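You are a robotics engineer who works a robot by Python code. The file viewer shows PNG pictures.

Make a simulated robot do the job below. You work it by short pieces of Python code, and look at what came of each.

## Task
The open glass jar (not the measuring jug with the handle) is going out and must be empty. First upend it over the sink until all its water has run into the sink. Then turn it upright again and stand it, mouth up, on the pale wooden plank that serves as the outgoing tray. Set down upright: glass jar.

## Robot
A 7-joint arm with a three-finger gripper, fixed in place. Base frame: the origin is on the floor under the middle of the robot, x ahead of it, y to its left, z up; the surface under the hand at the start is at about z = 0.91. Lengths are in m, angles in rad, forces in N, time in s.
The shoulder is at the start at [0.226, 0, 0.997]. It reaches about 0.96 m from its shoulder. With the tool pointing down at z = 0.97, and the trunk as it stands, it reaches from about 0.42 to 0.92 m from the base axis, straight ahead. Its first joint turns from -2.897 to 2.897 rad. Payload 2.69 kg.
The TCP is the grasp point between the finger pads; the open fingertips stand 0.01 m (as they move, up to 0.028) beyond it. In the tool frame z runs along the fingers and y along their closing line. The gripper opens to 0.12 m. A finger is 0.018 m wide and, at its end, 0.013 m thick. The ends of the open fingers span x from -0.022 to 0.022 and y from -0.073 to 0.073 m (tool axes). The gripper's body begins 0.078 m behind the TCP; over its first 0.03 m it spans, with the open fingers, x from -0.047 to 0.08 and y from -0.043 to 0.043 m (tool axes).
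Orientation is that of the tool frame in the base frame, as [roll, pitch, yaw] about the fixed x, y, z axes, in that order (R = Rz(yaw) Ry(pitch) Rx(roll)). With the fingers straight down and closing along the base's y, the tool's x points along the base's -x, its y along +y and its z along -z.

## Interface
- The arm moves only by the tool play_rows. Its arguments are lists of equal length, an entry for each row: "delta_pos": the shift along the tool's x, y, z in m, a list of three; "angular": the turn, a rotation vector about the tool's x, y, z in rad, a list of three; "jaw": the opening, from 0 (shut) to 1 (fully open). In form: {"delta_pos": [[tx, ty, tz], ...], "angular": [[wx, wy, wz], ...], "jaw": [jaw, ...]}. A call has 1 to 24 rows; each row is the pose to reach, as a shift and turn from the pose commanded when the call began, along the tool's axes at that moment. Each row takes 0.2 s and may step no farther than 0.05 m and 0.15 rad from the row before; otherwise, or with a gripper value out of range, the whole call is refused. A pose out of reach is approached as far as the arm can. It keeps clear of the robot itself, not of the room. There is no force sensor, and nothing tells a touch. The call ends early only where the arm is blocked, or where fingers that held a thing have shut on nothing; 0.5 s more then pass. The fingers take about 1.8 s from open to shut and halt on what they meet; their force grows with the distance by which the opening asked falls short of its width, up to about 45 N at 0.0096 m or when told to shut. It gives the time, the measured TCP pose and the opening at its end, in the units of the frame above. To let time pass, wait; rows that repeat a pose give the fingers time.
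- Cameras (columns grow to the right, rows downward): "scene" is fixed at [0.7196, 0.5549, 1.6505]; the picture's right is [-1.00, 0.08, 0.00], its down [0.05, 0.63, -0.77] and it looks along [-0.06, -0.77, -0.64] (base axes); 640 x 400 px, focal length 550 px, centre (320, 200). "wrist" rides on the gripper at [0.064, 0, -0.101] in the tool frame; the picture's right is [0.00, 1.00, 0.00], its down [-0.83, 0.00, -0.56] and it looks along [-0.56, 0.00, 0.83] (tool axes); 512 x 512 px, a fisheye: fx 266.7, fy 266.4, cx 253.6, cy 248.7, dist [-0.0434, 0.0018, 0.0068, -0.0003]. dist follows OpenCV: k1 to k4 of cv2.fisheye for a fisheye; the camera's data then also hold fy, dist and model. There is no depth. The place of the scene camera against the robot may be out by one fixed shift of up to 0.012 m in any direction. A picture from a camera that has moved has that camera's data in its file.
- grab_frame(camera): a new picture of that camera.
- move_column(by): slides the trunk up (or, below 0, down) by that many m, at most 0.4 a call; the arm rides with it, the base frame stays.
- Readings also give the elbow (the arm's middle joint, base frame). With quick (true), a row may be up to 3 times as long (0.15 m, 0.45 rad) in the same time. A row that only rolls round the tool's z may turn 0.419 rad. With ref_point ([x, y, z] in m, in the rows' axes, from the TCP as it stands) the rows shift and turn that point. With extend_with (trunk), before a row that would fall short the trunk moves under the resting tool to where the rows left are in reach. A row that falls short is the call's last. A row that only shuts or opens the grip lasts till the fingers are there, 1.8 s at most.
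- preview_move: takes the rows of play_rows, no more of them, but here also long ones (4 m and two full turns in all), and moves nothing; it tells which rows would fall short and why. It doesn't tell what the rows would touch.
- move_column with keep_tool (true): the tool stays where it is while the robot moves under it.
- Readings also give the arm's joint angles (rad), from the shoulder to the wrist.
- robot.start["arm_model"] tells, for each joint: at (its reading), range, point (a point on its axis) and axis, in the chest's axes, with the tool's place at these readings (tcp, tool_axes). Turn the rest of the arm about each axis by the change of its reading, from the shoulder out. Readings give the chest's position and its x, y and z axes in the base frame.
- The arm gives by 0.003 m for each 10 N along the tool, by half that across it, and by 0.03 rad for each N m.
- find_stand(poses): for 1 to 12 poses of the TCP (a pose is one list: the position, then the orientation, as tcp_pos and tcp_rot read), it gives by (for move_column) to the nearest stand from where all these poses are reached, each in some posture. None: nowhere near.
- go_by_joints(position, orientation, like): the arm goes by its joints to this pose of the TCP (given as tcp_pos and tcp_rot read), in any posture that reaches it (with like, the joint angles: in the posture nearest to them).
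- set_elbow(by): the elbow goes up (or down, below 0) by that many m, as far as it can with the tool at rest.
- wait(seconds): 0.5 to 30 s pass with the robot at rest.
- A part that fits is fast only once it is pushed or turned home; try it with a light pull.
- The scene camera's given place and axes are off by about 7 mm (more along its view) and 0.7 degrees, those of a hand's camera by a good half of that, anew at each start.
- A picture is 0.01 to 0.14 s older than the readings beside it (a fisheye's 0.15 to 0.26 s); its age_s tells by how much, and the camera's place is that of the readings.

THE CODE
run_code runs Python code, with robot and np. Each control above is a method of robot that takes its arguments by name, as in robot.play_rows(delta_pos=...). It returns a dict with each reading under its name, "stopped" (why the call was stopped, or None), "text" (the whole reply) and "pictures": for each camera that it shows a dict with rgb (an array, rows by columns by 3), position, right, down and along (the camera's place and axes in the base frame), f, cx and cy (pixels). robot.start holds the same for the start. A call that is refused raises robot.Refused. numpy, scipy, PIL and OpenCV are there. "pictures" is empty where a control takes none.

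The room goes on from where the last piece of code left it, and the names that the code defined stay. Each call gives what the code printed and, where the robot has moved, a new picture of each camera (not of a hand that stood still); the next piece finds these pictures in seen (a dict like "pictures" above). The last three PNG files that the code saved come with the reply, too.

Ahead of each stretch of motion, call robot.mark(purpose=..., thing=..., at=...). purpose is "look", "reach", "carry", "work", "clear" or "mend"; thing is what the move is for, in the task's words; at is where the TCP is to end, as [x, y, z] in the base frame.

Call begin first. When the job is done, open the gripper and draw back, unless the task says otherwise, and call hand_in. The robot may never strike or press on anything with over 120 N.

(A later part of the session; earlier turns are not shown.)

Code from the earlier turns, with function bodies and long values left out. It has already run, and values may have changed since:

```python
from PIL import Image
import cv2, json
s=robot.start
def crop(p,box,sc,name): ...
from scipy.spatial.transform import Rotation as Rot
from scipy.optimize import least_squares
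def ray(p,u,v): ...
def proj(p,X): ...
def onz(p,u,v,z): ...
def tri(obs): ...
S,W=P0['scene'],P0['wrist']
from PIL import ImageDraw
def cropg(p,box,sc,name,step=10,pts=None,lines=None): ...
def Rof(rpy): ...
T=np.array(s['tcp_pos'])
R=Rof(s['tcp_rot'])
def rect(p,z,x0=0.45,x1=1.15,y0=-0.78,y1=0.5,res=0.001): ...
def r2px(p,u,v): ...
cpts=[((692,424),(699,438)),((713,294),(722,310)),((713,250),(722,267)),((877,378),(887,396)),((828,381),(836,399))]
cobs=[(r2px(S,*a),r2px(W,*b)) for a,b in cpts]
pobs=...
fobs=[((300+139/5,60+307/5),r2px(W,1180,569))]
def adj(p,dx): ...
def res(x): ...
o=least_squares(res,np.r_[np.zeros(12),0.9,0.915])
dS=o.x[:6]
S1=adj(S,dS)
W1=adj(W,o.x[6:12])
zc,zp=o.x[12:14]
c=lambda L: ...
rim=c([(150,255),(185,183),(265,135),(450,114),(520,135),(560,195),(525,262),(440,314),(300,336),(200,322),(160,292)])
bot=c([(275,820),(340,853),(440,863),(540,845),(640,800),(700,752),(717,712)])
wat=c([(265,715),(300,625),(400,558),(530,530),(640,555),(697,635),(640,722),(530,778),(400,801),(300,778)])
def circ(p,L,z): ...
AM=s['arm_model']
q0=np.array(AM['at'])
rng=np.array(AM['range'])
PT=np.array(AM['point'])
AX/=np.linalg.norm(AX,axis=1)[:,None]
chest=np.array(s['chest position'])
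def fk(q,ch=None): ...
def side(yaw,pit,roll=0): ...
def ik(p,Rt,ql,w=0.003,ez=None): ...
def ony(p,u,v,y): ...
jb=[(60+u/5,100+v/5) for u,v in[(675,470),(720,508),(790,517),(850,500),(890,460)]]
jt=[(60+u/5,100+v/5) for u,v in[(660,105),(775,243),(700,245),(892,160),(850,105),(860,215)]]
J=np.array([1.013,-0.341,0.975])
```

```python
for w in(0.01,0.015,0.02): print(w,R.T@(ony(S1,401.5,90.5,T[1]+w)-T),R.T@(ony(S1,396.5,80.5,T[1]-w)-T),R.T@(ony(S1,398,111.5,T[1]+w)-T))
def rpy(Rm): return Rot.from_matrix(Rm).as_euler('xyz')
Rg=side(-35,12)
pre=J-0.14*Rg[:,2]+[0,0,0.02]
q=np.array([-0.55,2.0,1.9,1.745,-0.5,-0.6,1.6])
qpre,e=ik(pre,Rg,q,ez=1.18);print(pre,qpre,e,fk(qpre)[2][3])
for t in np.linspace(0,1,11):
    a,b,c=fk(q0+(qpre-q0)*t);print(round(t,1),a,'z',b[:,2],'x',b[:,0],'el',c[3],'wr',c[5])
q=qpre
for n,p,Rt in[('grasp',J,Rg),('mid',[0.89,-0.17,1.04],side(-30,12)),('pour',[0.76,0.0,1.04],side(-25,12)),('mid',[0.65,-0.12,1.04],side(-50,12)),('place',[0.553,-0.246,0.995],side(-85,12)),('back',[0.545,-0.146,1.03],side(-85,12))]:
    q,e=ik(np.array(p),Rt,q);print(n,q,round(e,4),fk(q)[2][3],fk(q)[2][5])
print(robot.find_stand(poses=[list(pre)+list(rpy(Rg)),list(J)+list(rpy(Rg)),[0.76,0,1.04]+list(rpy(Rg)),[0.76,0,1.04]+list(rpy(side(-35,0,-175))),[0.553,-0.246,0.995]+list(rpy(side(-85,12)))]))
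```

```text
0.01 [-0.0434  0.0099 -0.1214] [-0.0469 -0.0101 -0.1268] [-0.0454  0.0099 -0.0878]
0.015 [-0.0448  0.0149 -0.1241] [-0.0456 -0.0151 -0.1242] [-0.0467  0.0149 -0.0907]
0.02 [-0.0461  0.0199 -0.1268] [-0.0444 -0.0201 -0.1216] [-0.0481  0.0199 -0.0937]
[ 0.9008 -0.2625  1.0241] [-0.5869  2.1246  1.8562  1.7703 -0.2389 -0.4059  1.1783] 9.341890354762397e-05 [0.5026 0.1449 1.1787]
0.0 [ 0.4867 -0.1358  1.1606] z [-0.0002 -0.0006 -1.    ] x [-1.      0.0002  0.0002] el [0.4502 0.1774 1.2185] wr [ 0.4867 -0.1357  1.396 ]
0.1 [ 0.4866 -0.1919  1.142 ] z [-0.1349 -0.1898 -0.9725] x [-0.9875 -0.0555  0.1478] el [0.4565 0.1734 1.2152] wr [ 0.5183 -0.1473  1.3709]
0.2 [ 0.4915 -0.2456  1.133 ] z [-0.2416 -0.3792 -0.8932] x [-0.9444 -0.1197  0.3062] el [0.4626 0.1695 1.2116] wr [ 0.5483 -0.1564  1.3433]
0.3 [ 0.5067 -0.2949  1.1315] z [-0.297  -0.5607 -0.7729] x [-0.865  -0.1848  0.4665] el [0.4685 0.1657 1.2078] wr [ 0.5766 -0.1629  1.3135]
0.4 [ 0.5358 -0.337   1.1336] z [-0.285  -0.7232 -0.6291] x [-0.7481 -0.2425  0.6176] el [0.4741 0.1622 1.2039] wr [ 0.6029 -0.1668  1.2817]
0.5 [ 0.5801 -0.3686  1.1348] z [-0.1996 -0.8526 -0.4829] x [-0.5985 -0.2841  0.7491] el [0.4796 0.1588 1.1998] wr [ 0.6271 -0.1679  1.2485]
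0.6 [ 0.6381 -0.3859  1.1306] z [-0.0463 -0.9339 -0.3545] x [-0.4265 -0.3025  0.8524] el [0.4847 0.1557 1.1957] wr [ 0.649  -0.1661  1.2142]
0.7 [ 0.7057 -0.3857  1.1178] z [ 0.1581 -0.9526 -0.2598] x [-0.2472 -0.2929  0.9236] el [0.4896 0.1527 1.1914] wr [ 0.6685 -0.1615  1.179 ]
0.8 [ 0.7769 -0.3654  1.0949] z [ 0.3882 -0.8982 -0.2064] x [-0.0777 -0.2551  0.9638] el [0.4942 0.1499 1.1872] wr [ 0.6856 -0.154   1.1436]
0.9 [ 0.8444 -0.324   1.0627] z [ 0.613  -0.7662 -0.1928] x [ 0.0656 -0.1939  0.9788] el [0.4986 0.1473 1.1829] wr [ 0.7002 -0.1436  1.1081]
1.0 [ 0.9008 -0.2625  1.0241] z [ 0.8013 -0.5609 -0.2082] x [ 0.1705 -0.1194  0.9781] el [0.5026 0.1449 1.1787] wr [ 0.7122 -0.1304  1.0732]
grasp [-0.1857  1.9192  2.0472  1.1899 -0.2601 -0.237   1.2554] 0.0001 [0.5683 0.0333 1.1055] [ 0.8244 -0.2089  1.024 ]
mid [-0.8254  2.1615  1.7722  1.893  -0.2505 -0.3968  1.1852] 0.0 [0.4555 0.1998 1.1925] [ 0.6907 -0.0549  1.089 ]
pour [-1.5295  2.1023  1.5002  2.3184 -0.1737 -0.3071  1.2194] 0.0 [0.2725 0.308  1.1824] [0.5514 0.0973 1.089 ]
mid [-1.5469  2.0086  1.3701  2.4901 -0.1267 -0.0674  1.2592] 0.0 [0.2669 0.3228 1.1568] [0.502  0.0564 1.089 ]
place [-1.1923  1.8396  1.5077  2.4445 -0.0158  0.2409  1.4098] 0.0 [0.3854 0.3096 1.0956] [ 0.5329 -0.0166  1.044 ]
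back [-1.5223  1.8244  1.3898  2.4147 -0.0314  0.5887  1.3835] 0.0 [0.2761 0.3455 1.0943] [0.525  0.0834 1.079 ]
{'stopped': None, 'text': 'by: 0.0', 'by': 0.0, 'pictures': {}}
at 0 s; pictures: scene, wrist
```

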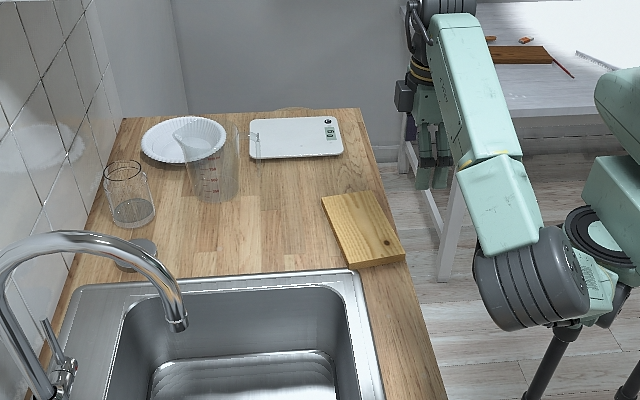

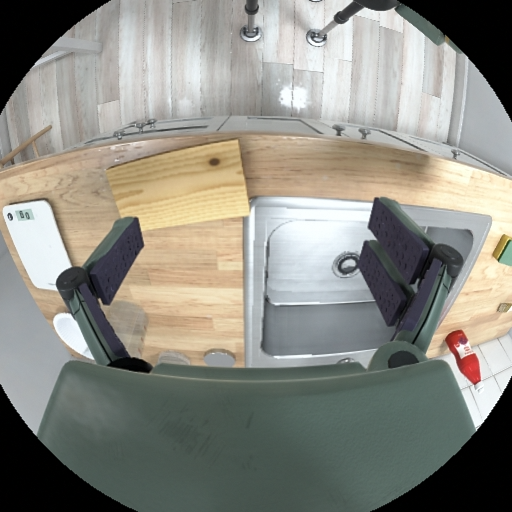

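```python
from scipy.spatial.transform import Slerp
cmd=[T.copy(),R.copy()]
def rows(poses,jaw,base=None):
    p0,R0=cmd if base is None else base
    jw=list(jaw) if np.ndim(jaw) else [float(jaw)]*len(poses)
    return dict(delta_pos=[(R0.T@(np.array(p)-p0)).tolist() for p,_ in poses],angular=[Rot.from_matrix(R0.T@r).as_rotvec().tolist() for _,r in poses],jaw=jw)
def prof(n,a=3,b=3):
    v=np.ones(n)
    for i in range(a): v[i]=min(v[i],(i+1)/(a+1))
    for i in range(b): v[n-1-i]=min(v[n-1-i],(i+1)/(b+1))
    c=np.cumsum(v)/v.sum();c[-1]=1;return c
def bez(P,t):
    P=[np.array(p,float) for p in P]
    while len(P)>1:P=[a*(1-t)+b*t for a,b in zip(P,P[1:])]
    return P[0]
def slerp(A,B,t): return A@Rot.from_rotvec(Rot.from_matrix(A.T@B).as_rotvec()*t).as_matrix()
def steps(poses):
    L=[tuple(cmd)]+list(poses)
    return max(np.linalg.norm(b[0]-a[0]) for a,b in zip(L,L[1:])),max(Rot.from_matrix(a[1].T@b[1]).magnitude() for a,b in zip(L,L[1:]))
Rg=side(-35,10)
J=np.array([1.013,-0.341,0.968])
pre=J-0.15*Rg[:,2]+[0,0,0.025]
path=[(bez([T,[0.58,-0.19,1.13],[0.78,-0.19,1.08],pre],t),slerp(R,Rg,t)) for t in prof(22,3,3)]
print(pre,steps(path))
q=q0.copy()
for p,r in path:
    q,e=ik(p,r,q);tip=p+r@[0,0.085,0.0]
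    print(p,r[:,2],q,round(e,4),fk(q)[2][3],'jug',round(np.linalg.norm(tip[:2]-[0.846,-0.41])-0.062,3))
pv=robot.preview_move(**rows(path,1));print({k:v for k,v in pv.items() if k!='pictures'})
```

```text
[ 0.892  -0.2563  1.019 ] (np.float64(0.02566627422419829), 0.14082591895296895)
[ 0.4919 -0.1374  1.1592] [-0.0077 -0.0229 -0.9997] [-0.7565  2.1518  0.7981  1.8208  0.7145  1.9925  1.6014] 0.0 [0.4509 0.1796 1.216 ] jug 0.443
[ 0.4996 -0.1415  1.1567] [-0.0192 -0.0679 -0.9975] [-0.7662  2.1375  0.8102  1.8144  0.7186  1.9547  1.571 ] 0.0 [0.4517 0.1838 1.2116] jug 0.437
[ 0.5119 -0.1473  1.1528] [-0.032  -0.1361 -0.9902] [-0.7809  2.1143  0.8282  1.807   0.7265  1.8967  1.5257] 0.0 [0.453  0.1905 1.2044] jug 0.429
[ 0.5296 -0.1543  1.1474] [-0.0403 -0.2271 -0.973 ] [-0.8007  2.0806  0.8524  1.8009  0.7403  1.8167  1.4659] 0.0 [0.4545 0.1996 1.1937] jug 0.415
[ 0.5487 -0.1607  1.1417] [-0.0384 -0.3166 -0.9478] [-0.8204  2.0448  0.8774  1.7986  0.7575  1.7332  1.4062] 0.0 [0.4558 0.2089 1.1822] jug 0.4
[ 0.569  -0.1666  1.1356] [-0.0264 -0.4027 -0.9149] [-0.8396  2.0077  0.9036  1.7996  0.7781  1.6458  1.3457] 0.0 [0.4569 0.2181 1.1699] jug 0.383
[ 0.5904 -0.172   1.1293] [-0.0045 -0.4838 -0.8751] [-0.8578  1.9701  0.9315  1.8035  0.8021  1.5543  1.2836] 0.0 [0.4576 0.2269 1.1572] jug 0.364
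[ 0.6125 -0.1771  1.1227] [ 0.0269 -0.5583 -0.8292] [-0.8746  1.9329  0.9614  1.8099  0.8297  1.4584  1.219 ] 0.0 [0.4581 0.235  1.1442] jug 0.344
[ 0.6354 -0.1819  1.1158] [ 0.067  -0.6247 -0.7779] [-0.8897  1.8971  0.9939  1.8185  0.8612  1.3577  1.1508] 0.0 [0.4584 0.2422 1.1314] jug 0.322
[ 0.6588 -0.1867  1.1086] [ 0.1152 -0.6817 -0.7225] [-0.9028  1.8639  1.0296  1.8286  0.8971  1.2518  1.0774] 0.0 [0.4585 0.2484 1.1192] jug 0.298
[ 0.6825 -0.1914  1.1012] [ 0.1705 -0.7282 -0.6639] [-0.9135  1.8346  1.0691  1.8398  0.938   1.1403  0.9972] 0.0 [0.4587 0.2534 1.1081] jug 0.274
[ 0.7064 -0.1963  1.0935] [ 0.2317 -0.7631 -0.6033] [-0.9213  1.8112  1.1135  1.8514  0.985   1.0225  0.9075] 0.0 [0.459  0.257  1.0986] jug 0.247
[ 0.7303 -0.2013  1.0856] [ 0.2978 -0.7859 -0.5419] [-0.9259  1.7963  1.1641  1.8627  1.0394  0.8974  0.8047] 0.0 [0.4595 0.2591 1.0919] jug 0.22
[ 0.754  -0.2067  1.0774] [ 0.3672 -0.7961 -0.4809] [-0.9266  1.7941  1.2233  1.8728  1.1036  0.7633  0.6828] 0.0 [0.4603 0.2593 1.0893] jug 0.192
[ 0.7774 -0.2124  1.069 ] [ 0.4388 -0.7935 -0.4216] [-0.9225  1.8114  1.2951  1.8805  1.182   0.617   0.5312] 0.0 [0.4614 0.257  1.0929] jug 0.164
[ 0.8002 -0.2187  1.0604] [ 0.511  -0.7781 -0.3651] [-0.9115  1.8614  1.3882  1.8846  1.2867  0.4515  0.3256] 0.0 [0.4621 0.2506 1.1071] jug 0.135
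[ 0.8224 -0.2256  1.0516] [ 0.5825 -0.7503 -0.3126] [-0.8809  1.9059  1.477   1.8836  1.5469  0.3181 -0.0415] 0.0001 [0.4674 0.2397 1.1194] jug 0.106
[ 0.8437 -0.2333  1.0425] [ 0.6518 -0.7106 -0.265 ] [-0.8134  1.7318  1.4103  1.8765  1.9684  0.4502 -0.4048] 0.0001 [0.4934 0.2343 1.0611] jug 0.079
[ 0.8639 -0.2418  1.0333] [ 0.7176 -0.6597 -0.2233] [-0.7387  1.5858  1.3547  1.8617  2.2389  0.5762 -0.6178] 0.0 [0.5138 0.2175 1.0108] jug 0.053
[ 0.8783 -0.2487  1.0262] [ 0.7638 -0.6149 -0.1964] [-0.6793  1.4962  1.3202  1.8443  2.4024  0.6588 -0.7437] 0.0 [0.5259 0.2    0.9797] jug 0.036
[ 0.8875 -0.2537  1.0214] [ 0.7928 -0.5821 -0.1808] [-0.6379  1.4438  1.2991  1.8295  2.5008  0.7097 -0.8192] 0.0 [0.5327 0.1867 0.9616] jug 0.026
[ 0.892  -0.2563  1.019 ] [ 0.8067 -0.5649 -0.1736] [-0.6166  1.4197  1.2889  1.8211  2.5475  0.7341 -0.8553] 0.0 [0.5357 0.1797 0.9533] jug 0.022
{'stopped': None, 'text': 'every row is in reach', 'every row is in reach': ''}
at 0 s; pictures: scene, wrist
```

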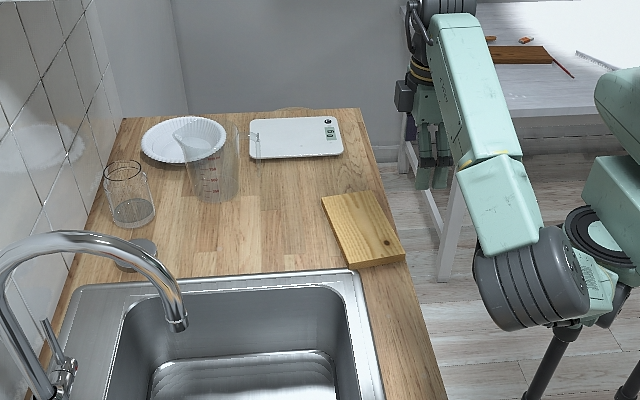

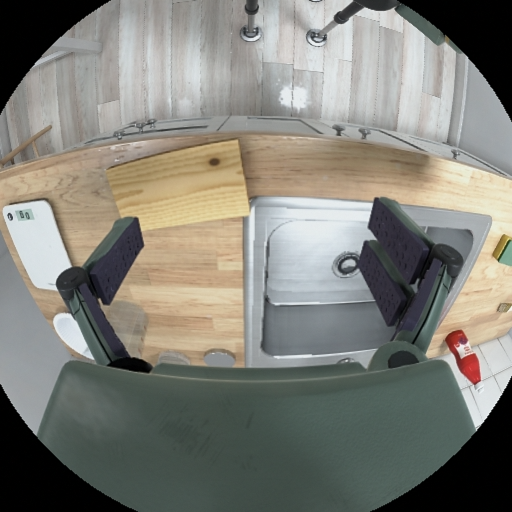

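```python
def ontool(p,u,v,x,Tp,Rp):
    d=Rp.T@ray(p,u,v);o=Rp.T@(np.array(p['position'])-Tp);return o+d*(x-o[0])/d[0]
print('knuckles',ontool(W1,463,262,0.024,T,R),ontool(W1,56,283,0.011,T,R))
HP=np.array([[x,y,z] for x in(-.024,.024) for y,z in((.073,.012),(.06,.012),(.083,-.035),(.06,-.07),(-.073,.012),(-.06,.012),(-.083,-.035),(-.06,-.07))]+[[x,y,z] for x in(-.05,.085) for y in(-.043,.043) for z in(-.078,-.13)])
def cyl(Pts,c,r,zt):
    a=np.linalg.norm(Pts[:,:2]-c,axis=1)-r;b=Pts[:,2]-zt
    return np.where((a>0)&(b>0),np.hypot(a,b),np.maximum(a,b)).min()
def clear(p,r):
    Q=p+HP@r.T
    return np.array([min(cyl(Q,[.846,-.41],.062,1.06),cyl(Q,[.755,-.408],.02,1.05),cyl(Q,[.905,-.408],.015,1.06)),cyl(Q,J[:2],.045,1.025),Q[:,2].min()-0.91,1.105-Q[:,0].max()])
Rg=side(-45,8);J=np.array([1.013,-0.341,0.969])
for back,up,yaw,pit in[(0.16,0.04,-45,8),(0.18,0.06,-45,8),(0.18,0.08,-45,8),(0.2,0.08,-45,8),(0.2,0.05,-45,8)]:
    pre=J-back*Rg[:,2]+[0,0,up];Rp=side(yaw,pit)
    qpre,e=ik(pre,Rp,np.array([-0.55,2.0,1.9,1.745,-0.3,-0.4,1.3]),ez=1.18)
    L=[fk(q0+(qpre-q0)*t) for t in np.linspace(0,1,60)]
    dv=(pre-T)/np.linalg.norm(pre-T)
    print(back,up,pre,qpre,round(e,4),np.min([clear(a,b) for a,b,c in L],0),max(np.linalg.norm(np.cross(a-T,dv)) for a,b,c in L))
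    q=qpre
    for t in np.linspace(0,1,12): q,e=ik(bez([pre,J-0.09*Rg[:,2],J],t),slerp(Rp,Rg,t),q)
    print('   grasp',q,fk(q)[2][3])
```

```text
knuckles [ 0.024   0.0723 -0.048 ] [ 0.011  -0.076  -0.0453]
0.16 0.04 [ 0.901  -0.229   1.0313] [-0.6895  2.1174  1.8964  1.7347  0.7367 -0.2327  0.2923] 0.0005 [0.0293 0.095  0.0827 0.1419] 0.12832753265884836
   grasp [-0.2518  1.7673  1.883   1.1159  0.8868 -0.0496  0.3627] [0.5769 0.0566 1.0575]
0.18 0.06 [ 0.887  -0.215   1.0541] [-0.7787  2.1033  1.7866  1.7812  0.5566 -0.1716  0.498 ] 0.0005 [0.0513 0.1162 0.1056 0.1559] 0.13335922137269907
   grasp [-0.2561  1.7536  1.8593  1.1159  0.6831 -0.0394  0.5896] [0.5774 0.0581 1.0534]
0.18 0.08 [ 0.887  -0.215   1.0741] [-0.7942  2.0955  1.7274  1.7656  0.314  -0.1241  0.7427] 0.0005 [0.0609 0.1218 0.1256 0.1558] 0.1427922936435272
   grasp [-0.2592  1.7431  1.8411  1.1159  0.4446 -0.0335  0.8459] [0.5777 0.0591 1.0503]
0.2 0.08 [ 0.873  -0.201   1.0768] [-0.8589  2.0933  1.689   1.8203  0.2621 -0.1213  0.8034] 0.0005 [0.078  0.1394 0.1284 0.1698] 0.14282162420114602
   grasp [-0.2598  1.7409  1.8375  1.1159  0.3867 -0.0326  0.9074] [0.5777 0.0593 1.0496]
0.2 0.05 [ 0.873  -0.201   1.0468] [-0.8353  2.1045  1.7774  1.8431  0.6055 -0.1926  0.4619] 0.0005 [0.066  0.1316 0.0983 0.1699] 0.1305132312815804
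   grasp [-0.2555  1.7556  1.8628  1.1159  0.7196 -0.0408  0.5496] [0.5773 0.0579 1.054 ]
at 0 s; pictures: none, as the robot has not moved
```

```python
Rg=side(-43,8)
pre=J-0.185*Rg[:,2]+[0,0,0.055]
qpre,e=ik(pre,Rg,np.array([-0.75,2.1,1.8,1.78,0.4,-0.2,0.6]),ez=1.185)
L=[fk(q0+(qpre-q0)*t) for t in np.linspace(0,1,60)]
cl=np.min([clear(a,b) for a,b,c in L],0);print(pre,qpre,e,cl)
assert cl.min()>0.035
robot.mark(purpose='reach',thing='glass jar',at=pre.tolist())
r=robot.go_by_joints(position=pre.tolist(),orientation=rpy(Rg).tolist(),like=qpre.tolist());print(r['text'])
cmd=[pre.copy(),Rg.copy()]
```

```text
[ 0.879  -0.2161  1.0497] [-0.7796  2.14    1.8083  1.8311  0.424  -0.2397  0.5925] 7.932386813653915e-06 [0.0493 0.1186 0.1011 0.1651]
time: 3.5
tcp_pos: [0.8793, -0.2153, 1.0504]
tcp_rot: [-3.131, -1.433, -0.762]
finger_gap: 0.12
joint angles: [-0.785, 2.136, 1.801, 1.838, 0.41, -0.243, 0.613]
elbow: [0.4681, 0.1938, 1.1829]
trunk travel left (down, up): [-0.574, 0.039]
chest position: [0.1245, 0.0008, 0.9982]
chest axes: [[1.0, 0.0, 0.0001], [0.0, 1.0, 0.0], [-0.0001, 0.0, 1.0]]
at 3 s; pictures: scene, wrist
```

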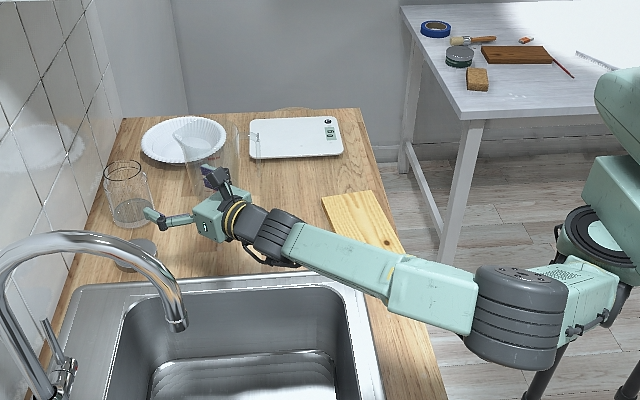

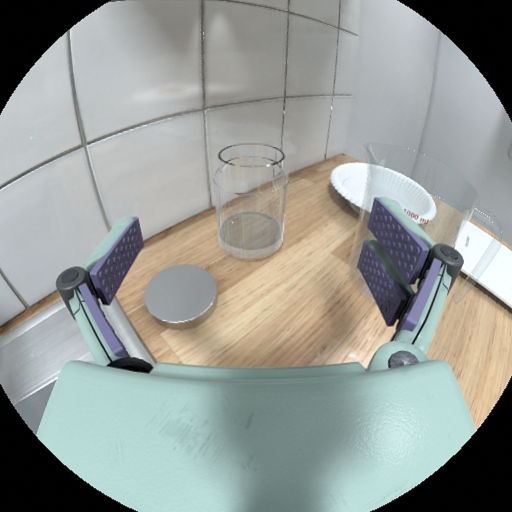

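```python
W2raw=seen['wrist'];S2=adj(seen['scene'],dS);T2=np.array(r['tcp_pos']);R2=Rof(r['tcp_rot'])
dWt=np.r_[R.T@o.x[6:9],R.T@o.x[9:12]]
def wadj(p,Rt): return adj(p,np.r_[Rt@dWt[:3],Rt@dWt[3:]])
W2=wadj(W2raw,R2)
def ring(c,r,z,n=40): 
    a=np.linspace(0,2*np.pi,n,endpoint=False);return np.stack([c[0]+r*np.cos(a),c[1]+r*np.sin(a),np.full(n,z)],1)
M=np.vstack([ring(J,.0435,zc),ring(J,.035,zc+.115)])
cropg(W2,(195,130,310,275),8,'a.png',pts=proj(W2,M))
cropg(W2,(120,120,512,370),3.5,'b.png',step=20,pts=proj(W2,np.vstack([ring([.846,-.41],.048,zc),ring([.846,-.41],.061,zc+.148)])))
cropg(S2,(100,150,320,290),6,'c.png',pts=proj(S2,np.array([T2+R2@v for v in[(0.009,-.06,.01),(-0.009,-.06,.01),(0.009,-.073,.01),(-0.009,-.073,.01),(.022,.06,.01),(-.022,.06,.01)]])))
```

```text
at 3 s; pictures: a.png, b.png, c.png
```

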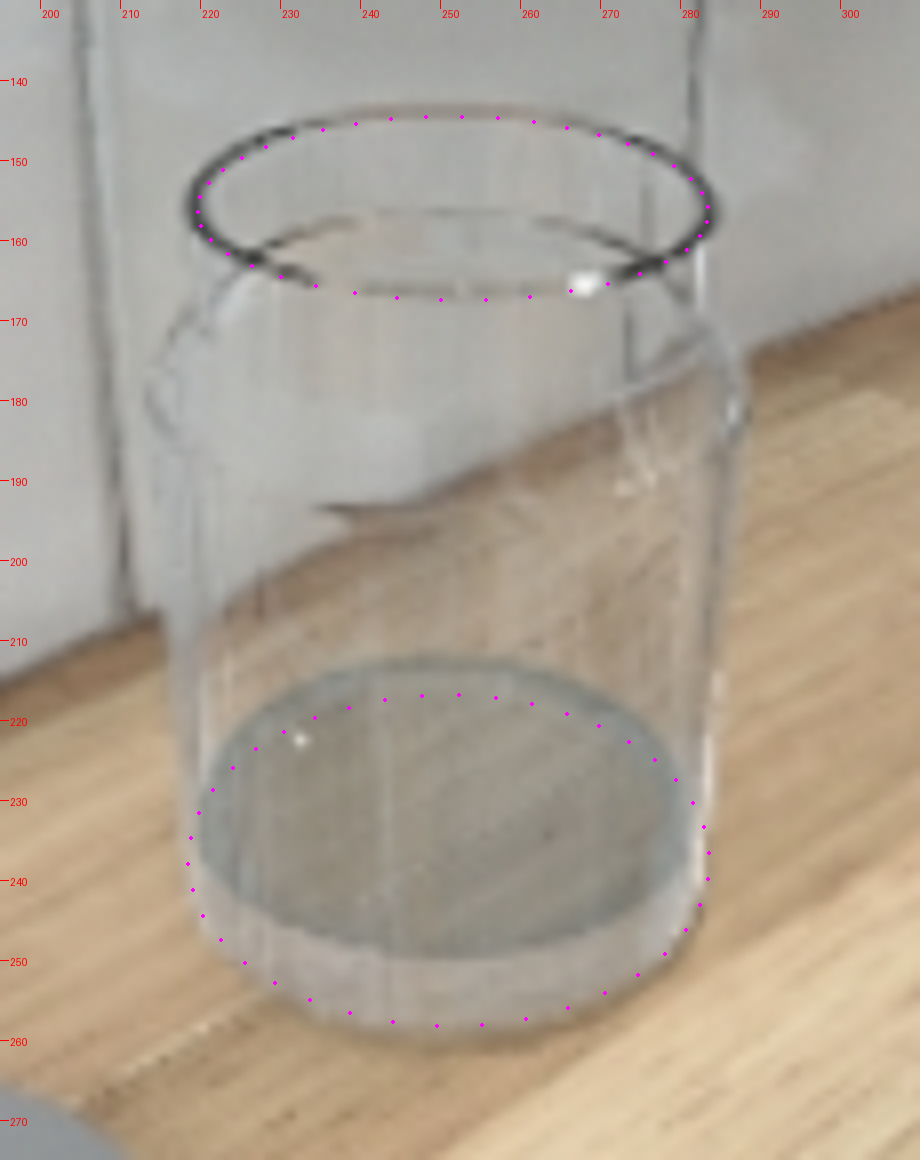

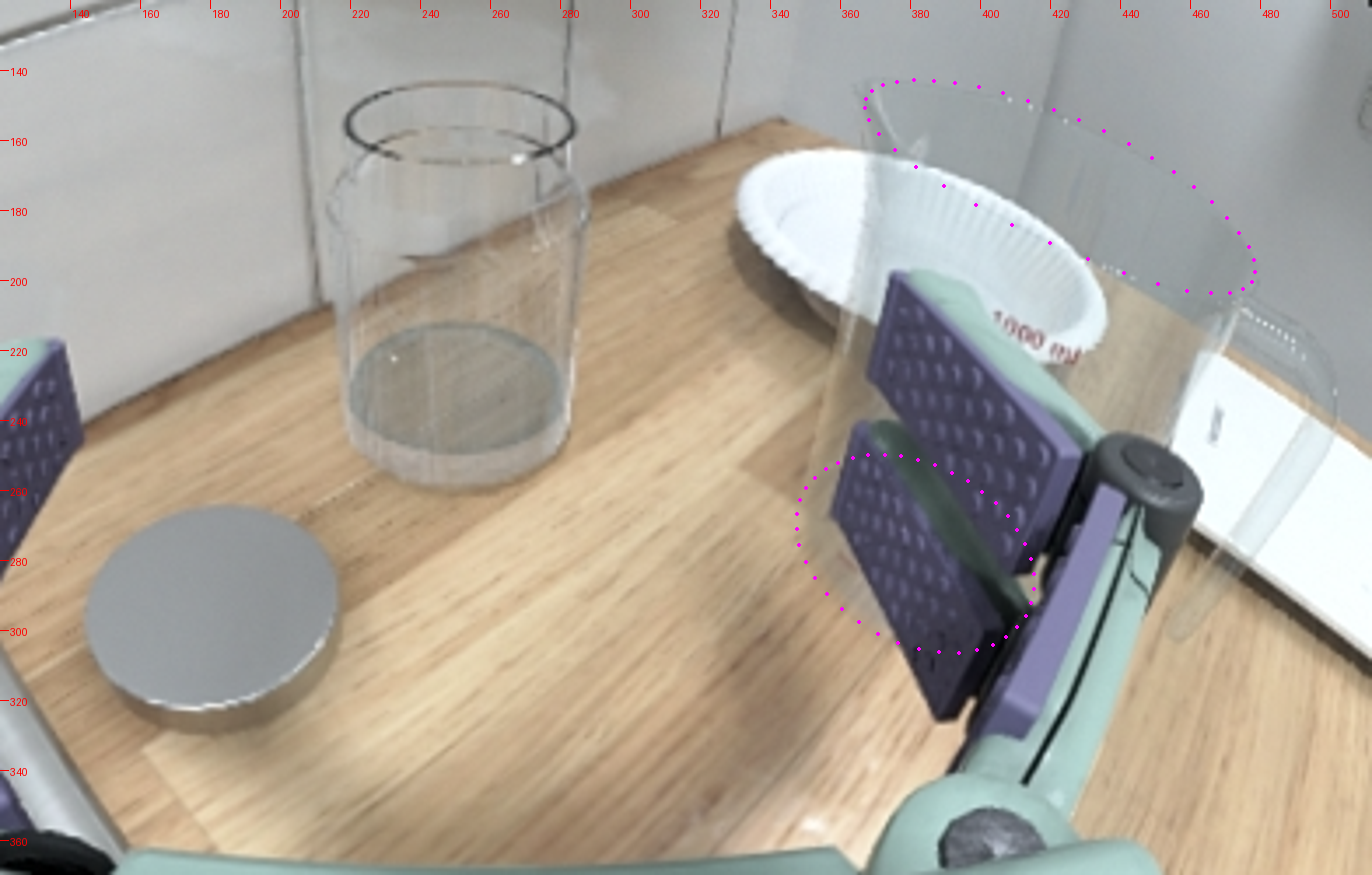

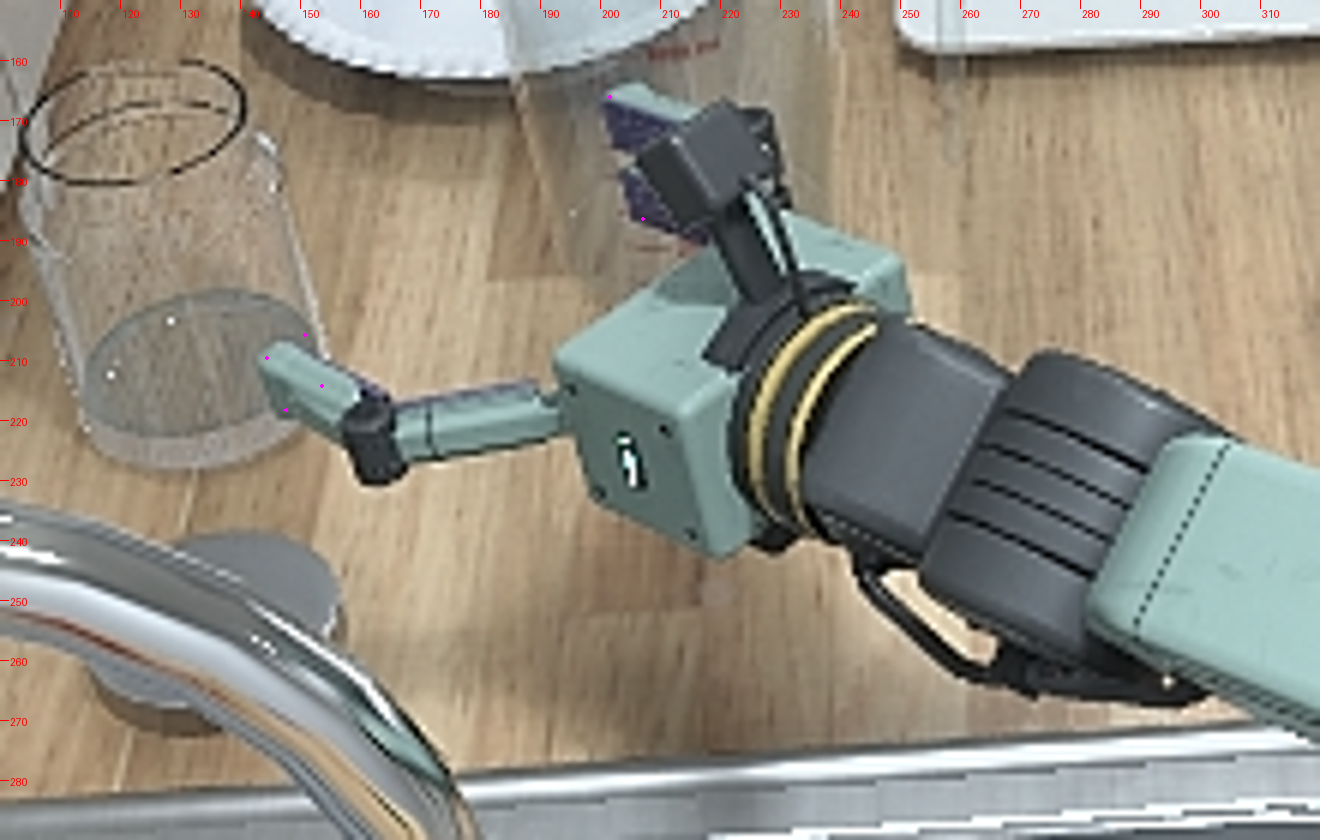

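```python
cw=lambda L:[(195+u/8,130+v/8) for u,v in L]
rimw=cw([(192,205),(222,163),(285,133),(450,108),(620,138),(690,176),(713,215),(690,248),(630,274),(450,291),(310,279),(250,257),(208,233)])
watw=cw([(198,830),(240,738),(330,678),(450,655),(570,680),(660,750),(692,840),(650,905),(560,948),(450,960),(320,940),(235,893)])
def circ2(obs,x0):
    def f(x): return np.concatenate([[np.linalg.norm(onz(p,*u,x[2])[:2]-x[:2])-x[3] for u in L] for p,L in obs])
    oo=least_squares(f,x0);return oo.x,np.abs(oo.fun).max()
a1=circ2([(S1,rim),(W2,rimw)],[1.013,-.341,1.02,.035]);a2=circ2([(S1,wat),(W2,watw)],[1.013,-.341,.92,.04]);print(a1,a2)
Jc=(a1[0][:2]+a2[0][:2])/2
assert np.linalg.norm(Jc-J[:2])<0.006
J=np.r_[Jc,0.969]
G=J+0.002*Rg[:,2]
path=[(bez([cmd[0],G-0.08*Rg[:,2],G],t),Rg) for t in prof(11,2,4)]
print(steps(path),np.min([clear(*a) for a in path],0))
print(robot.preview_move(**rows(path,1))['text'])
def play(path,jaw,**k):
    global cmd,r
    r=robot.play_rows(**rows(path,jaw),**k);print(r['text'])
    cmd=[np.array(path[-1][0],float),path[-1][1].copy()]
    print('stopped',r['stopped'],'err',np.array(r['tcp_pos'])-cmd[0],Rot.from_matrix(cmd[1].T@Rof(r['tcp_rot'])).as_rotvec())
    return r
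robot.mark(purpose='reach',thing='glass jar',at=G.tolist())
play(path,1);
```

```text
(array([ 1.0113, -0.3389,  1.0227,  0.0348]), np.float64(0.001722919416976755)) (array([ 1.0108, -0.3388,  0.9193,  0.0394]), np.float64(0.0038455781112122916))
(np.float64(0.028708287733829604), 0.0) [0.0196 0.015  0.0201 0.0316]
every row is in reach
time: 6.2
tcp_pos: [1.0133, -0.3414, 0.9702]
tcp_rot: [-3.127, -1.434, -0.765]
finger_gap: 0.12
joint angles: [-0.251, 1.796, 1.916, 1.152, 0.443, -0.103, 0.764]
elbow: [0.5775, 0.0578, 1.0642]
joints allow a turn about the tool's z of: [3.316, -6.283]
trunk travel left (down, up): [-0.574, 0.039]
chest position: [0.1271, 0.0005, 0.9964]
chest axes: [[1.0, 0.0, 0.0], [0.0, 1.0, 0.0], [0.0, 0.0, 1.0]]
stopped None err [ 0.0008 -0.0012  0.0015] [0.0002 0.0028 0.002 ]
at 6 s; pictures: scene, wrist
```

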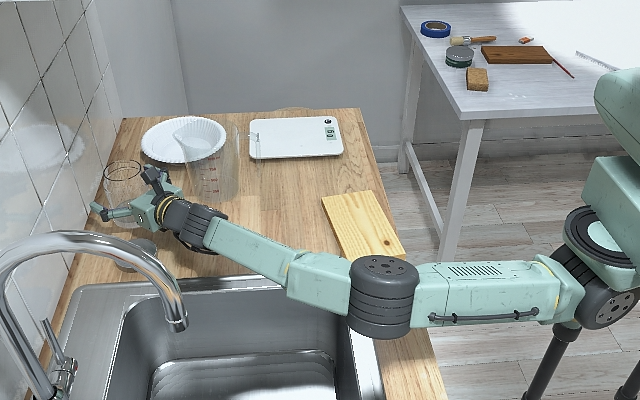

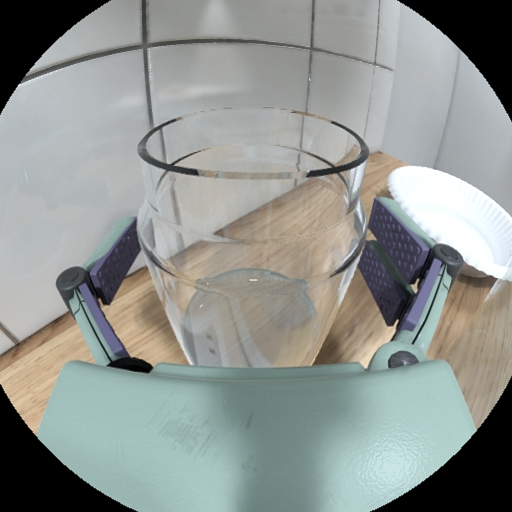

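```python
T3=np.array(r['tcp_pos']);R3=Rof(r['tcp_rot']);W3=wadj(seen['wrist'],R3)
rim3=[(141,150),(155,130),(180,118),(250,108),(320,117),(350,131),(366,152),(350,166),(315,174),(255,177),(190,172),(158,164)]
cc=circ(W3,rim3,1.0227);print(cc,R3.T@(np.r_[cc[:2],T3[2]]-T3))
assert np.linalg.norm(cc[:2]-T3[:2])<0.009
robot.mark(purpose='reach',thing='glass jar',at=G.tolist())
JAW=0.58
play([(G,Rg)],JAW);
```

```text
[ 1.0135 -0.3425  0.0404] [0.0001 0.0007 0.0009]
time: 7.6
tcp_pos: [1.0134, -0.341, 0.9704]
tcp_rot: [-3.131, -1.433, -0.76]
finger_gap: 0.0787
joint angles: [-0.251, 1.794, 1.915, 1.152, 0.445, -0.103, 0.764]
elbow: [0.5775, 0.0578, 1.0642]
joints allow a turn about the tool's z of: [3.316, -6.283]
trunk travel left (down, up): [-0.574, 0.039]
chest position: [0.1271, 0.0005, 0.9964]
chest axes: [[1.0, 0.0, 0.0], [0.0, 1.0, 0.0], [0.0, 0.0, 1.0]]
stopped None err [ 0.0009 -0.0008  0.0017] [0.0012 0.0018 0.0013]
at 8 s; pictures: scene, wrist
```

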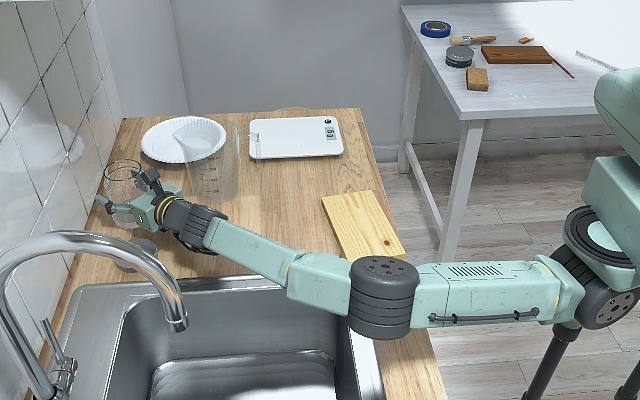

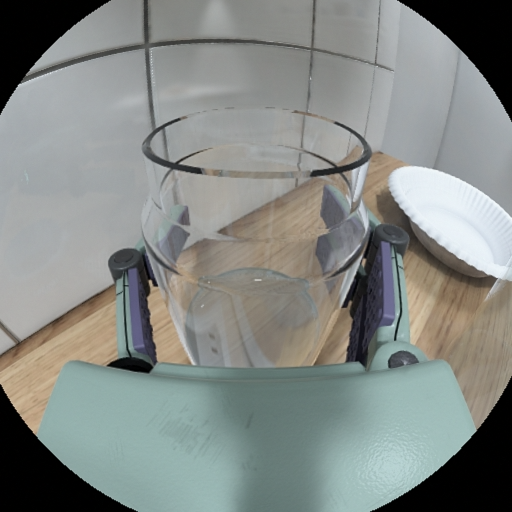

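```python
T4=np.array(r['tcp_pos']);R4=Rof(r['tcp_rot']);W4raw=seen['wrist'];W4=wadj(W4raw,R4);S4=adj(seen['scene'],dS)
cropg(W4,(90,90,430,390),4,'a.png',step=20)
cropg(S4,(85,150,205,250),10,'b.png')
for n,uv,x in[('open tip L',(137.5,217.5),.009),('open rear L',(96,274),.009),('open tip R',(375,197.5),.022),('open rear R',(424,250),.022),('tip L',(188,206),.009),('tip R',(324,184),.022),('knuckle L',(126,258),.012),('knuckle R',(393,233),.025)]:
    print(n,ontool(W4,*uv,x,T4,R4))
```

```text
open tip L [ 0.009  -0.0574  0.0074]
open rear L [ 0.009  -0.0583 -0.0378]
open tip R [0.022  0.0593 0.0056]
open rear R [ 0.022   0.061  -0.0391]
tip L [ 0.009  -0.0329  0.0193]
tip R [0.022  0.0363 0.0194]
knuckle L [ 0.012  -0.0464 -0.0312]
knuckle R [ 0.025   0.0489 -0.0333]
at 8 s; pictures: a.png, b.png
```

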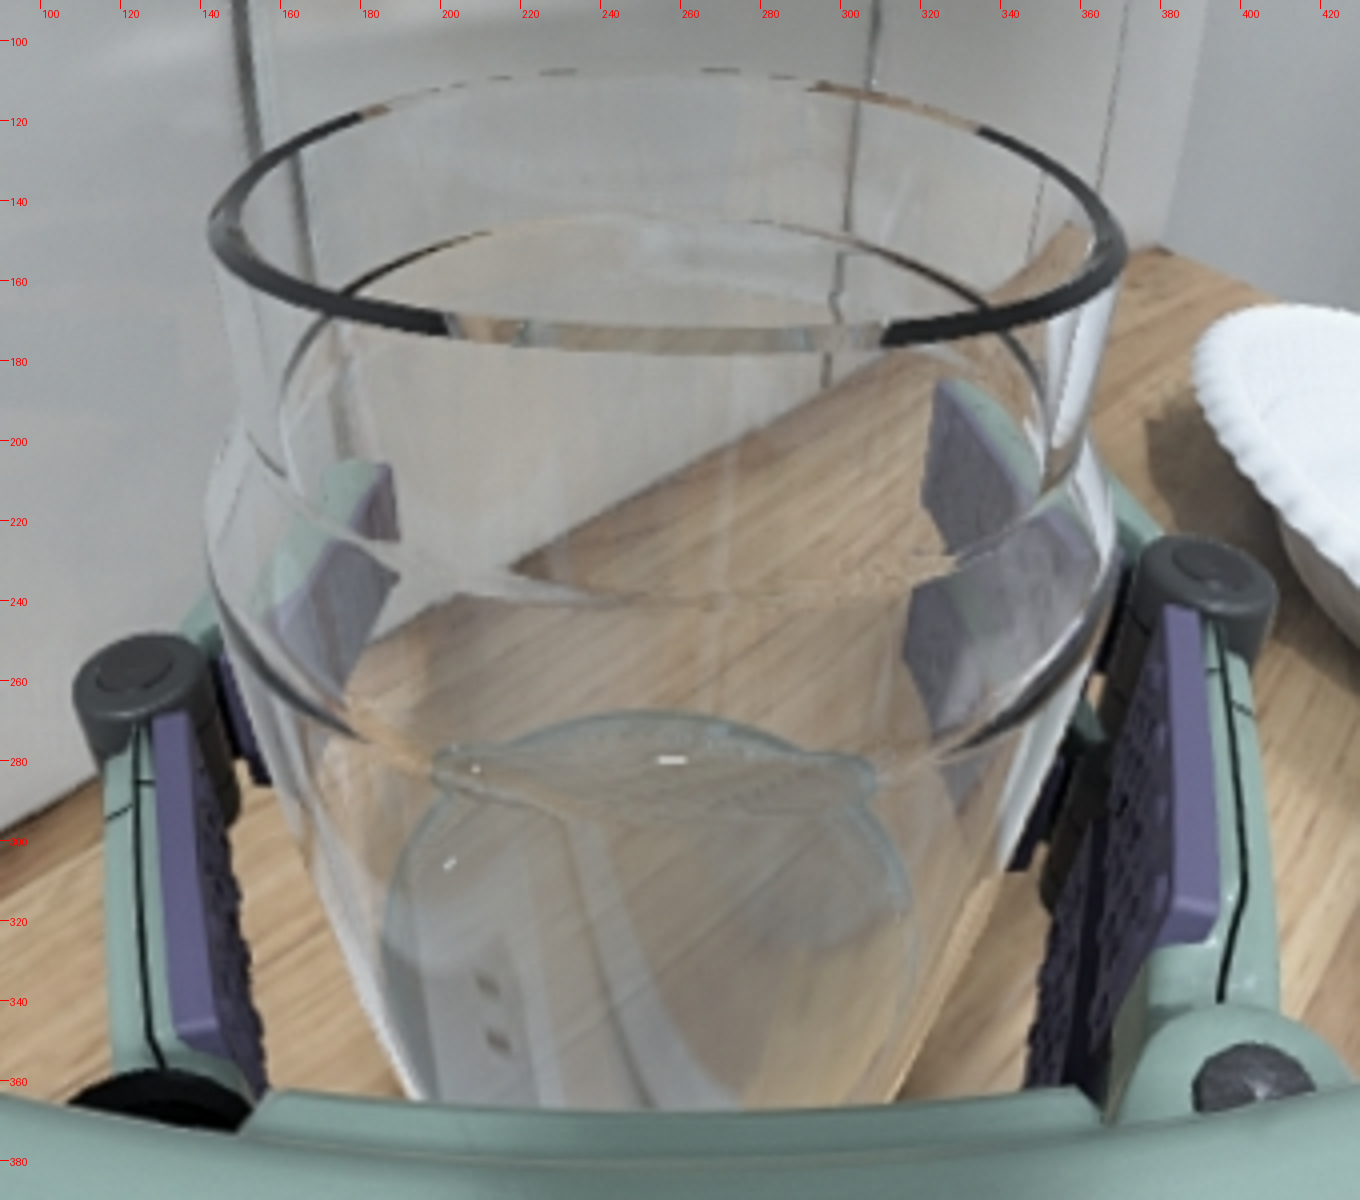

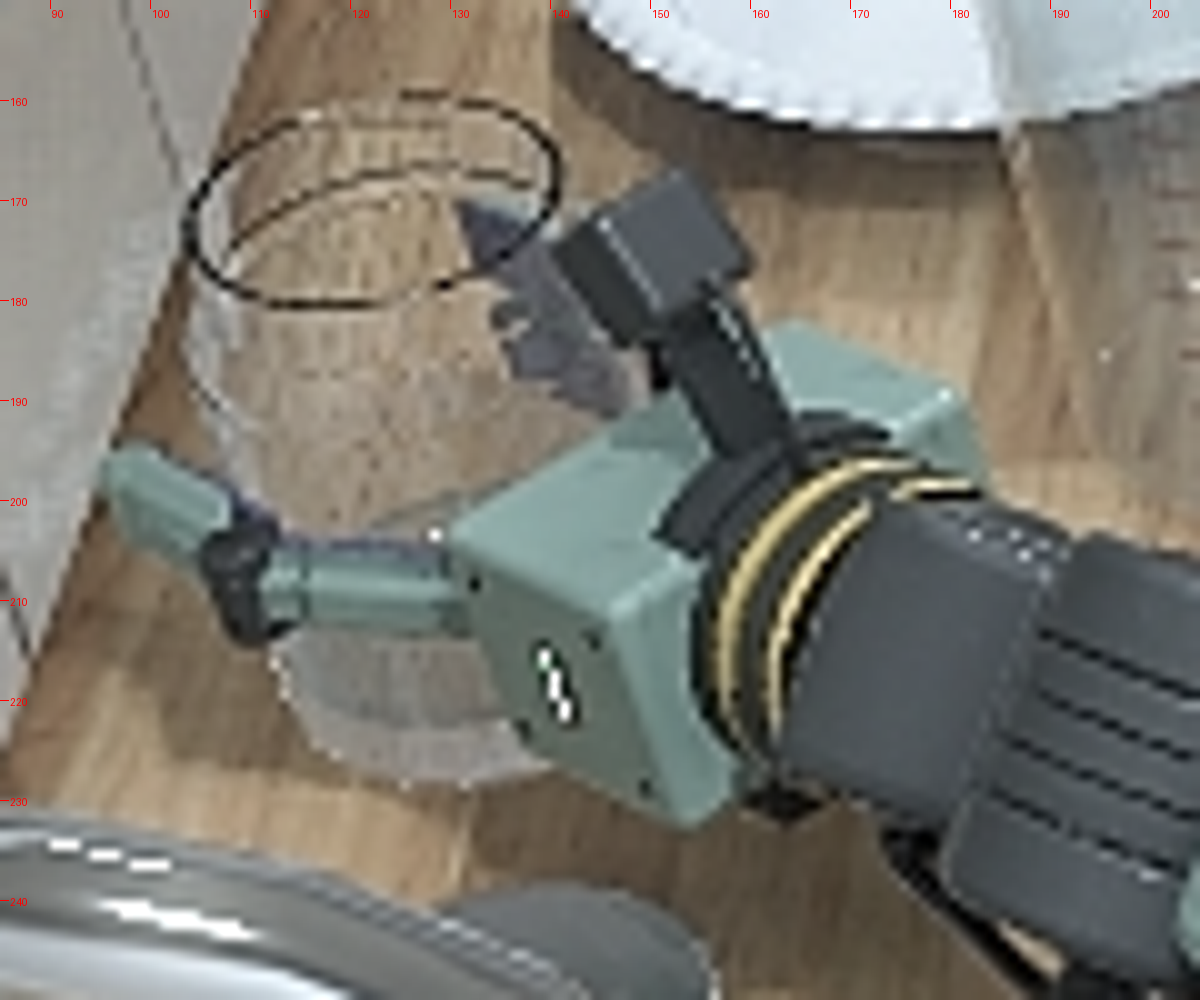

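```python
Pp=np.array([0.76,0.0,1.015]);YP=-38
carry=[(bez([G,G+[-0.005,0.005,0.075],[0.93,-0.24,1.05],[0.82,-0.08,1.04],Pp],t),side(-43+(YP+43)*t,8)) for t in prof(20,4,5)]
def pourpose(a):
    f=np.clip((a-90)/90,0,1);f=f*f*(3-2*f)
    return (Pp+[0,0,0.008*f],side(YP,8-8*f,-a))
print(steps(carry))
q=np.array(r['joint angles'])
def sim(path,q,every=3):
    for i,(p,rr) in enumerate(path):
        q,e=ik(p,rr,q)
        if i%every==0 or i==len(path)-1: print(p,q.round(2),round(e,4),'el',fk(q)[2][3].round(3),clear(p,rr).round(3)[[0,2,3]])
    return q
q=sim(carry,q,2);print()
pour=[pourpose(a) for a in np.arange(7.5,181,7.5)]
q=sim(pour,q);print()
q=sim(pour[::-1]+[pourpose(0)],q,6)
print(robot.preview_move(**rows(carry,JAW))['text'])
print(robot.preview_move(**rows(carry[1::2]+pour[1:-1:2]+[pourpose(179)],JAW))['text'])
```

```text
(np.float64(0.03704422073523892), 0.005630094361272211)
[ 1.0122 -0.3398  0.9725] [-0.25  1.8   1.92  1.15  0.44 -0.1   0.76] 0.0 el [0.575 0.055 1.068] [0.025 0.024 0.032]
[ 1.0084 -0.3354  0.9896] [-0.26  1.85  1.94  1.18  0.4  -0.11  0.74] 0.0 el [0.571 0.059 1.086] [0.026 0.041 0.036]
[ 0.9936 -0.3169  1.0128] [-0.32  1.94  1.96  1.28  0.36 -0.14  0.72] 0.0 el [0.558 0.078 1.116] [0.023 0.064 0.051]
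[ 0.9666 -0.2821  1.0291] [-0.45  2.02  1.94  1.45  0.33 -0.18  0.7 ] 0.0 el [0.536 0.114 1.144] [0.034 0.08  0.079]
[ 0.9313 -0.2351  1.0373] [-0.62  2.08  1.88  1.65  0.34 -0.22  0.69] 0.0 el [0.504 0.16  1.163] [0.058 0.089 0.115]
[ 0.8904 -0.1796  1.0391] [-0.84  2.09  1.8   1.83  0.38 -0.24  0.69] 0.0 el [0.462 0.212 1.171] [0.103 0.09  0.156]
[ 0.8472 -0.12    1.036 ] [-1.07  2.06  1.7   2.    0.43 -0.22  0.7 ] 0.0 el [0.41  0.264 1.163] [0.164 0.087 0.2  ]
[ 0.8052 -0.0618  1.0287] [-1.29  1.98  1.62  2.12  0.5  -0.15  0.72] 0.0 el [0.351 0.308 1.141] [0.23  0.08  0.242]
[ 0.7766 -0.0225  1.0211] [-1.43  1.91  1.58  2.19  0.54 -0.08  0.75] 0.0 el [0.306 0.332 1.117] [0.275 0.072 0.271]
[ 0.7626 -0.0035  1.0161] [-1.5   1.86  1.57  2.22  0.56 -0.04  0.76] 0.0 el [0.284 0.342 1.102] [0.297 0.067 0.285]
[0.76  0.    1.015] [-1.51  1.86  1.56  2.22  0.57 -0.04  0.77] 0.0 el [0.279 0.344 1.099] [0.301 0.066 0.288]

[0.76  0.    1.015] [-1.51  1.85  1.56  2.22  0.5  -0.03  0.7 ] 0.0 el [0.279 0.344 1.098] [0.302 0.061 0.288]
[0.76  0.    1.015] [-1.51  1.85  1.56  2.22  0.31 -0.03  0.51] 0.0 el [0.279 0.345 1.096] [0.301 0.047 0.291]
[0.76  0.    1.015] [-1.51  1.84  1.56  2.22  0.11 -0.03  0.32] 0.0 el [0.279 0.345 1.094] [0.304 0.03  0.301]
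[0.76  0.    1.015] [-1.51  1.83  1.55  2.22 -0.08 -0.03  0.12] 0.0 el [0.28  0.346 1.092] [0.315 0.024 0.317]
[0.76   0.     1.0152] [-1.51  1.82  1.55  2.22 -0.28 -0.03 -0.07] 0.0 el [0.28  0.347 1.088] [0.331 0.025 0.308]
[0.76   0.     1.0171] [-1.51  1.76  1.54  2.23 -0.46 -0.05 -0.25] 0.0 el [0.28  0.351 1.068] [0.317 0.027 0.296]
[0.76 0.   1.02] [-1.51  1.67  1.52  2.23 -0.62 -0.07 -0.41] 0.0 el [0.281 0.356 1.036] [0.305 0.021 0.29 ]
[0.76   0.     1.0224] [-1.51  1.59  1.5   2.23 -0.79 -0.09 -0.58] 0.0 el [0.283 0.358 1.006] [0.302 0.02  0.288]
[0.76  0.    1.023] [-1.51  1.55  1.49  2.23 -0.91 -0.1  -0.7 ] 0.0 el [0.283 0.358 0.994] [0.304 0.028 0.291]

[0.76  0.    1.023] [-1.51  1.55  1.49  2.23 -0.91 -0.1  -0.7 ] 0.0 el [0.283 0.358 0.994] [0.304 0.028 0.291]
[0.76  0.    1.019] [-1.51  1.7   1.53  2.23 -0.56 -0.06 -0.36] 0.0 el [0.281 0.355 1.047] [0.308 0.024 0.291]
[0.76  0.    1.015] [-1.51  1.83  1.55  2.22 -0.22 -0.03 -0.01] 0.0 el [0.28  0.346 1.09 ] [0.326 0.028 0.313]
[0.76  0.    1.015] [-1.51  1.84  1.56  2.22  0.18 -0.03  0.38] 0.0 el [0.279 0.345 1.094] [0.302 0.035 0.297]
[0.76  0.    1.015] [-1.51  1.86  1.56  2.22  0.57 -0.04  0.76] 0.0 el [0.279 0.344 1.099] [0.301 0.066 0.288]
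every row is in reach
every row is in reach
at 8 s; pictures: scene, wrist
```

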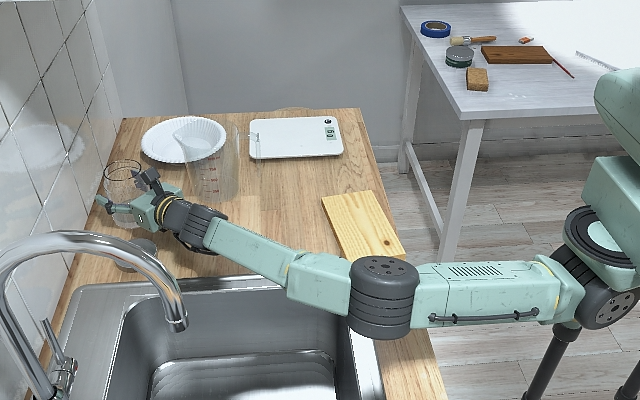

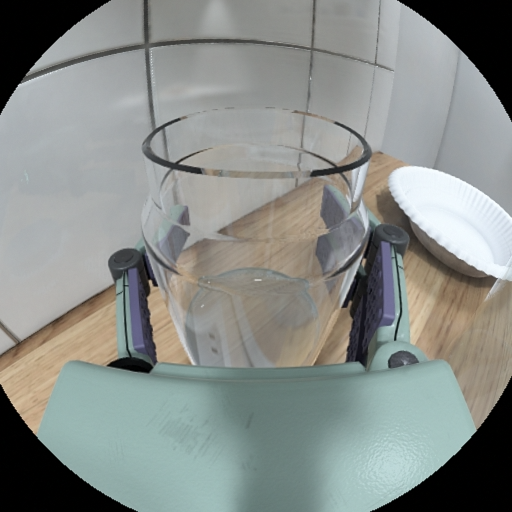

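```python
robot.mark(purpose='carry',thing='glass jar',at=Pp.tolist())
play(carry,JAW);
```

```text
time: 11.9
tcp_pos: [0.7603, 0.0006, 1.0142]
tcp_rot: [-3.114, -1.43, -0.691]
finger_gap: 0.0787
joint angles: [-1.522, 1.861, 1.56, 2.225, 0.567, -0.035, 0.766]
elbow: [0.2814, 0.3421, 1.0995]
joints allow a turn about the tool's z of: [1.571, -6.109]
trunk travel left (down, up): [-0.574, 0.039]
chest position: [0.1273, 0.0006, 0.9963]
chest axes: [[1.0, 0.0, -0.0003], [0.0, 1.0, -0.0002], [0.0003, 0.0002, 1.0]]
stopped None err [ 0.0003  0.0006 -0.0008] [ 0.0001 -0.0011  0.0039]
at 12 s; pictures: scene, wrist
```

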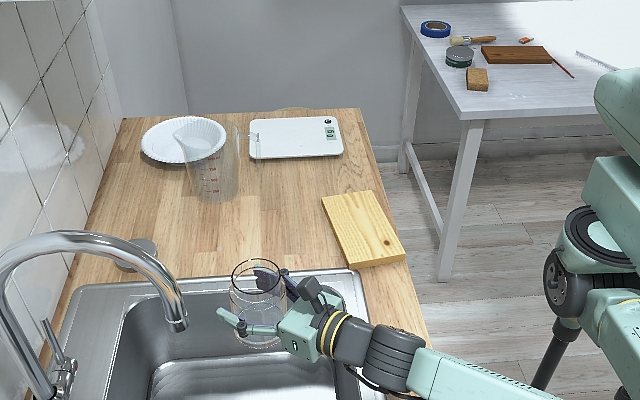

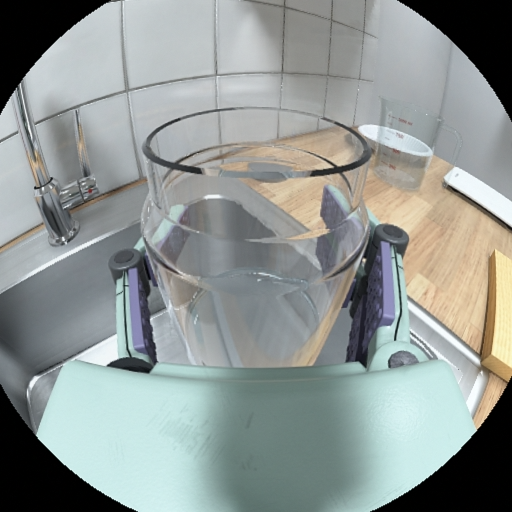

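```python
W5=seen['wrist'];S5=seen['scene']
def pourpose(a):
    f=np.clip((a-90)/88,0,1);f=f*f*(3-2*f)
    return (Pp+[0,0,0.01*f],side(YP,8-6*f,-a))
ang=[5,15,30,45,58,69,78,85,90,95,100,105,110,115,120,126,133,141,149,157,164,170,175,178]
pour=[pourpose(a) for a in ang]
t=robot.preview_move(**rows(pour,JAW))['text'];print(t)
assert 'every row' in t
robot.mark(purpose='work',thing='glass jar',at=pour[-1][0].tolist())
play(pour,JAW);
```

```text
every row is in reach
time: 17.1
tcp_pos: [0.7607, -0.0007, 1.024]
tcp_rot: [2.38, 1.52, 1.713]
finger_gap: 0.0787
joint angles: [-1.511, 1.63, 1.494, 2.231, -0.92, -0.084, -0.712]
elbow: [0.2836, 0.3571, 1.0216]
joints allow a turn about the tool's z of: [4.712, -3.142]
trunk travel left (down, up): [-0.574, 0.039]
chest position: [0.1273, 0.0005, 0.9964]
chest axes: [[1.0, 0.0, -0.0002], [0.0, 1.0, 0.0], [0.0002, 0.0, 1.0]]
stopped None err [ 0.0007 -0.0007 -0.001 ] [0.0032 0.0017 0.0003]
at 17 s; pictures: scene, wrist
```

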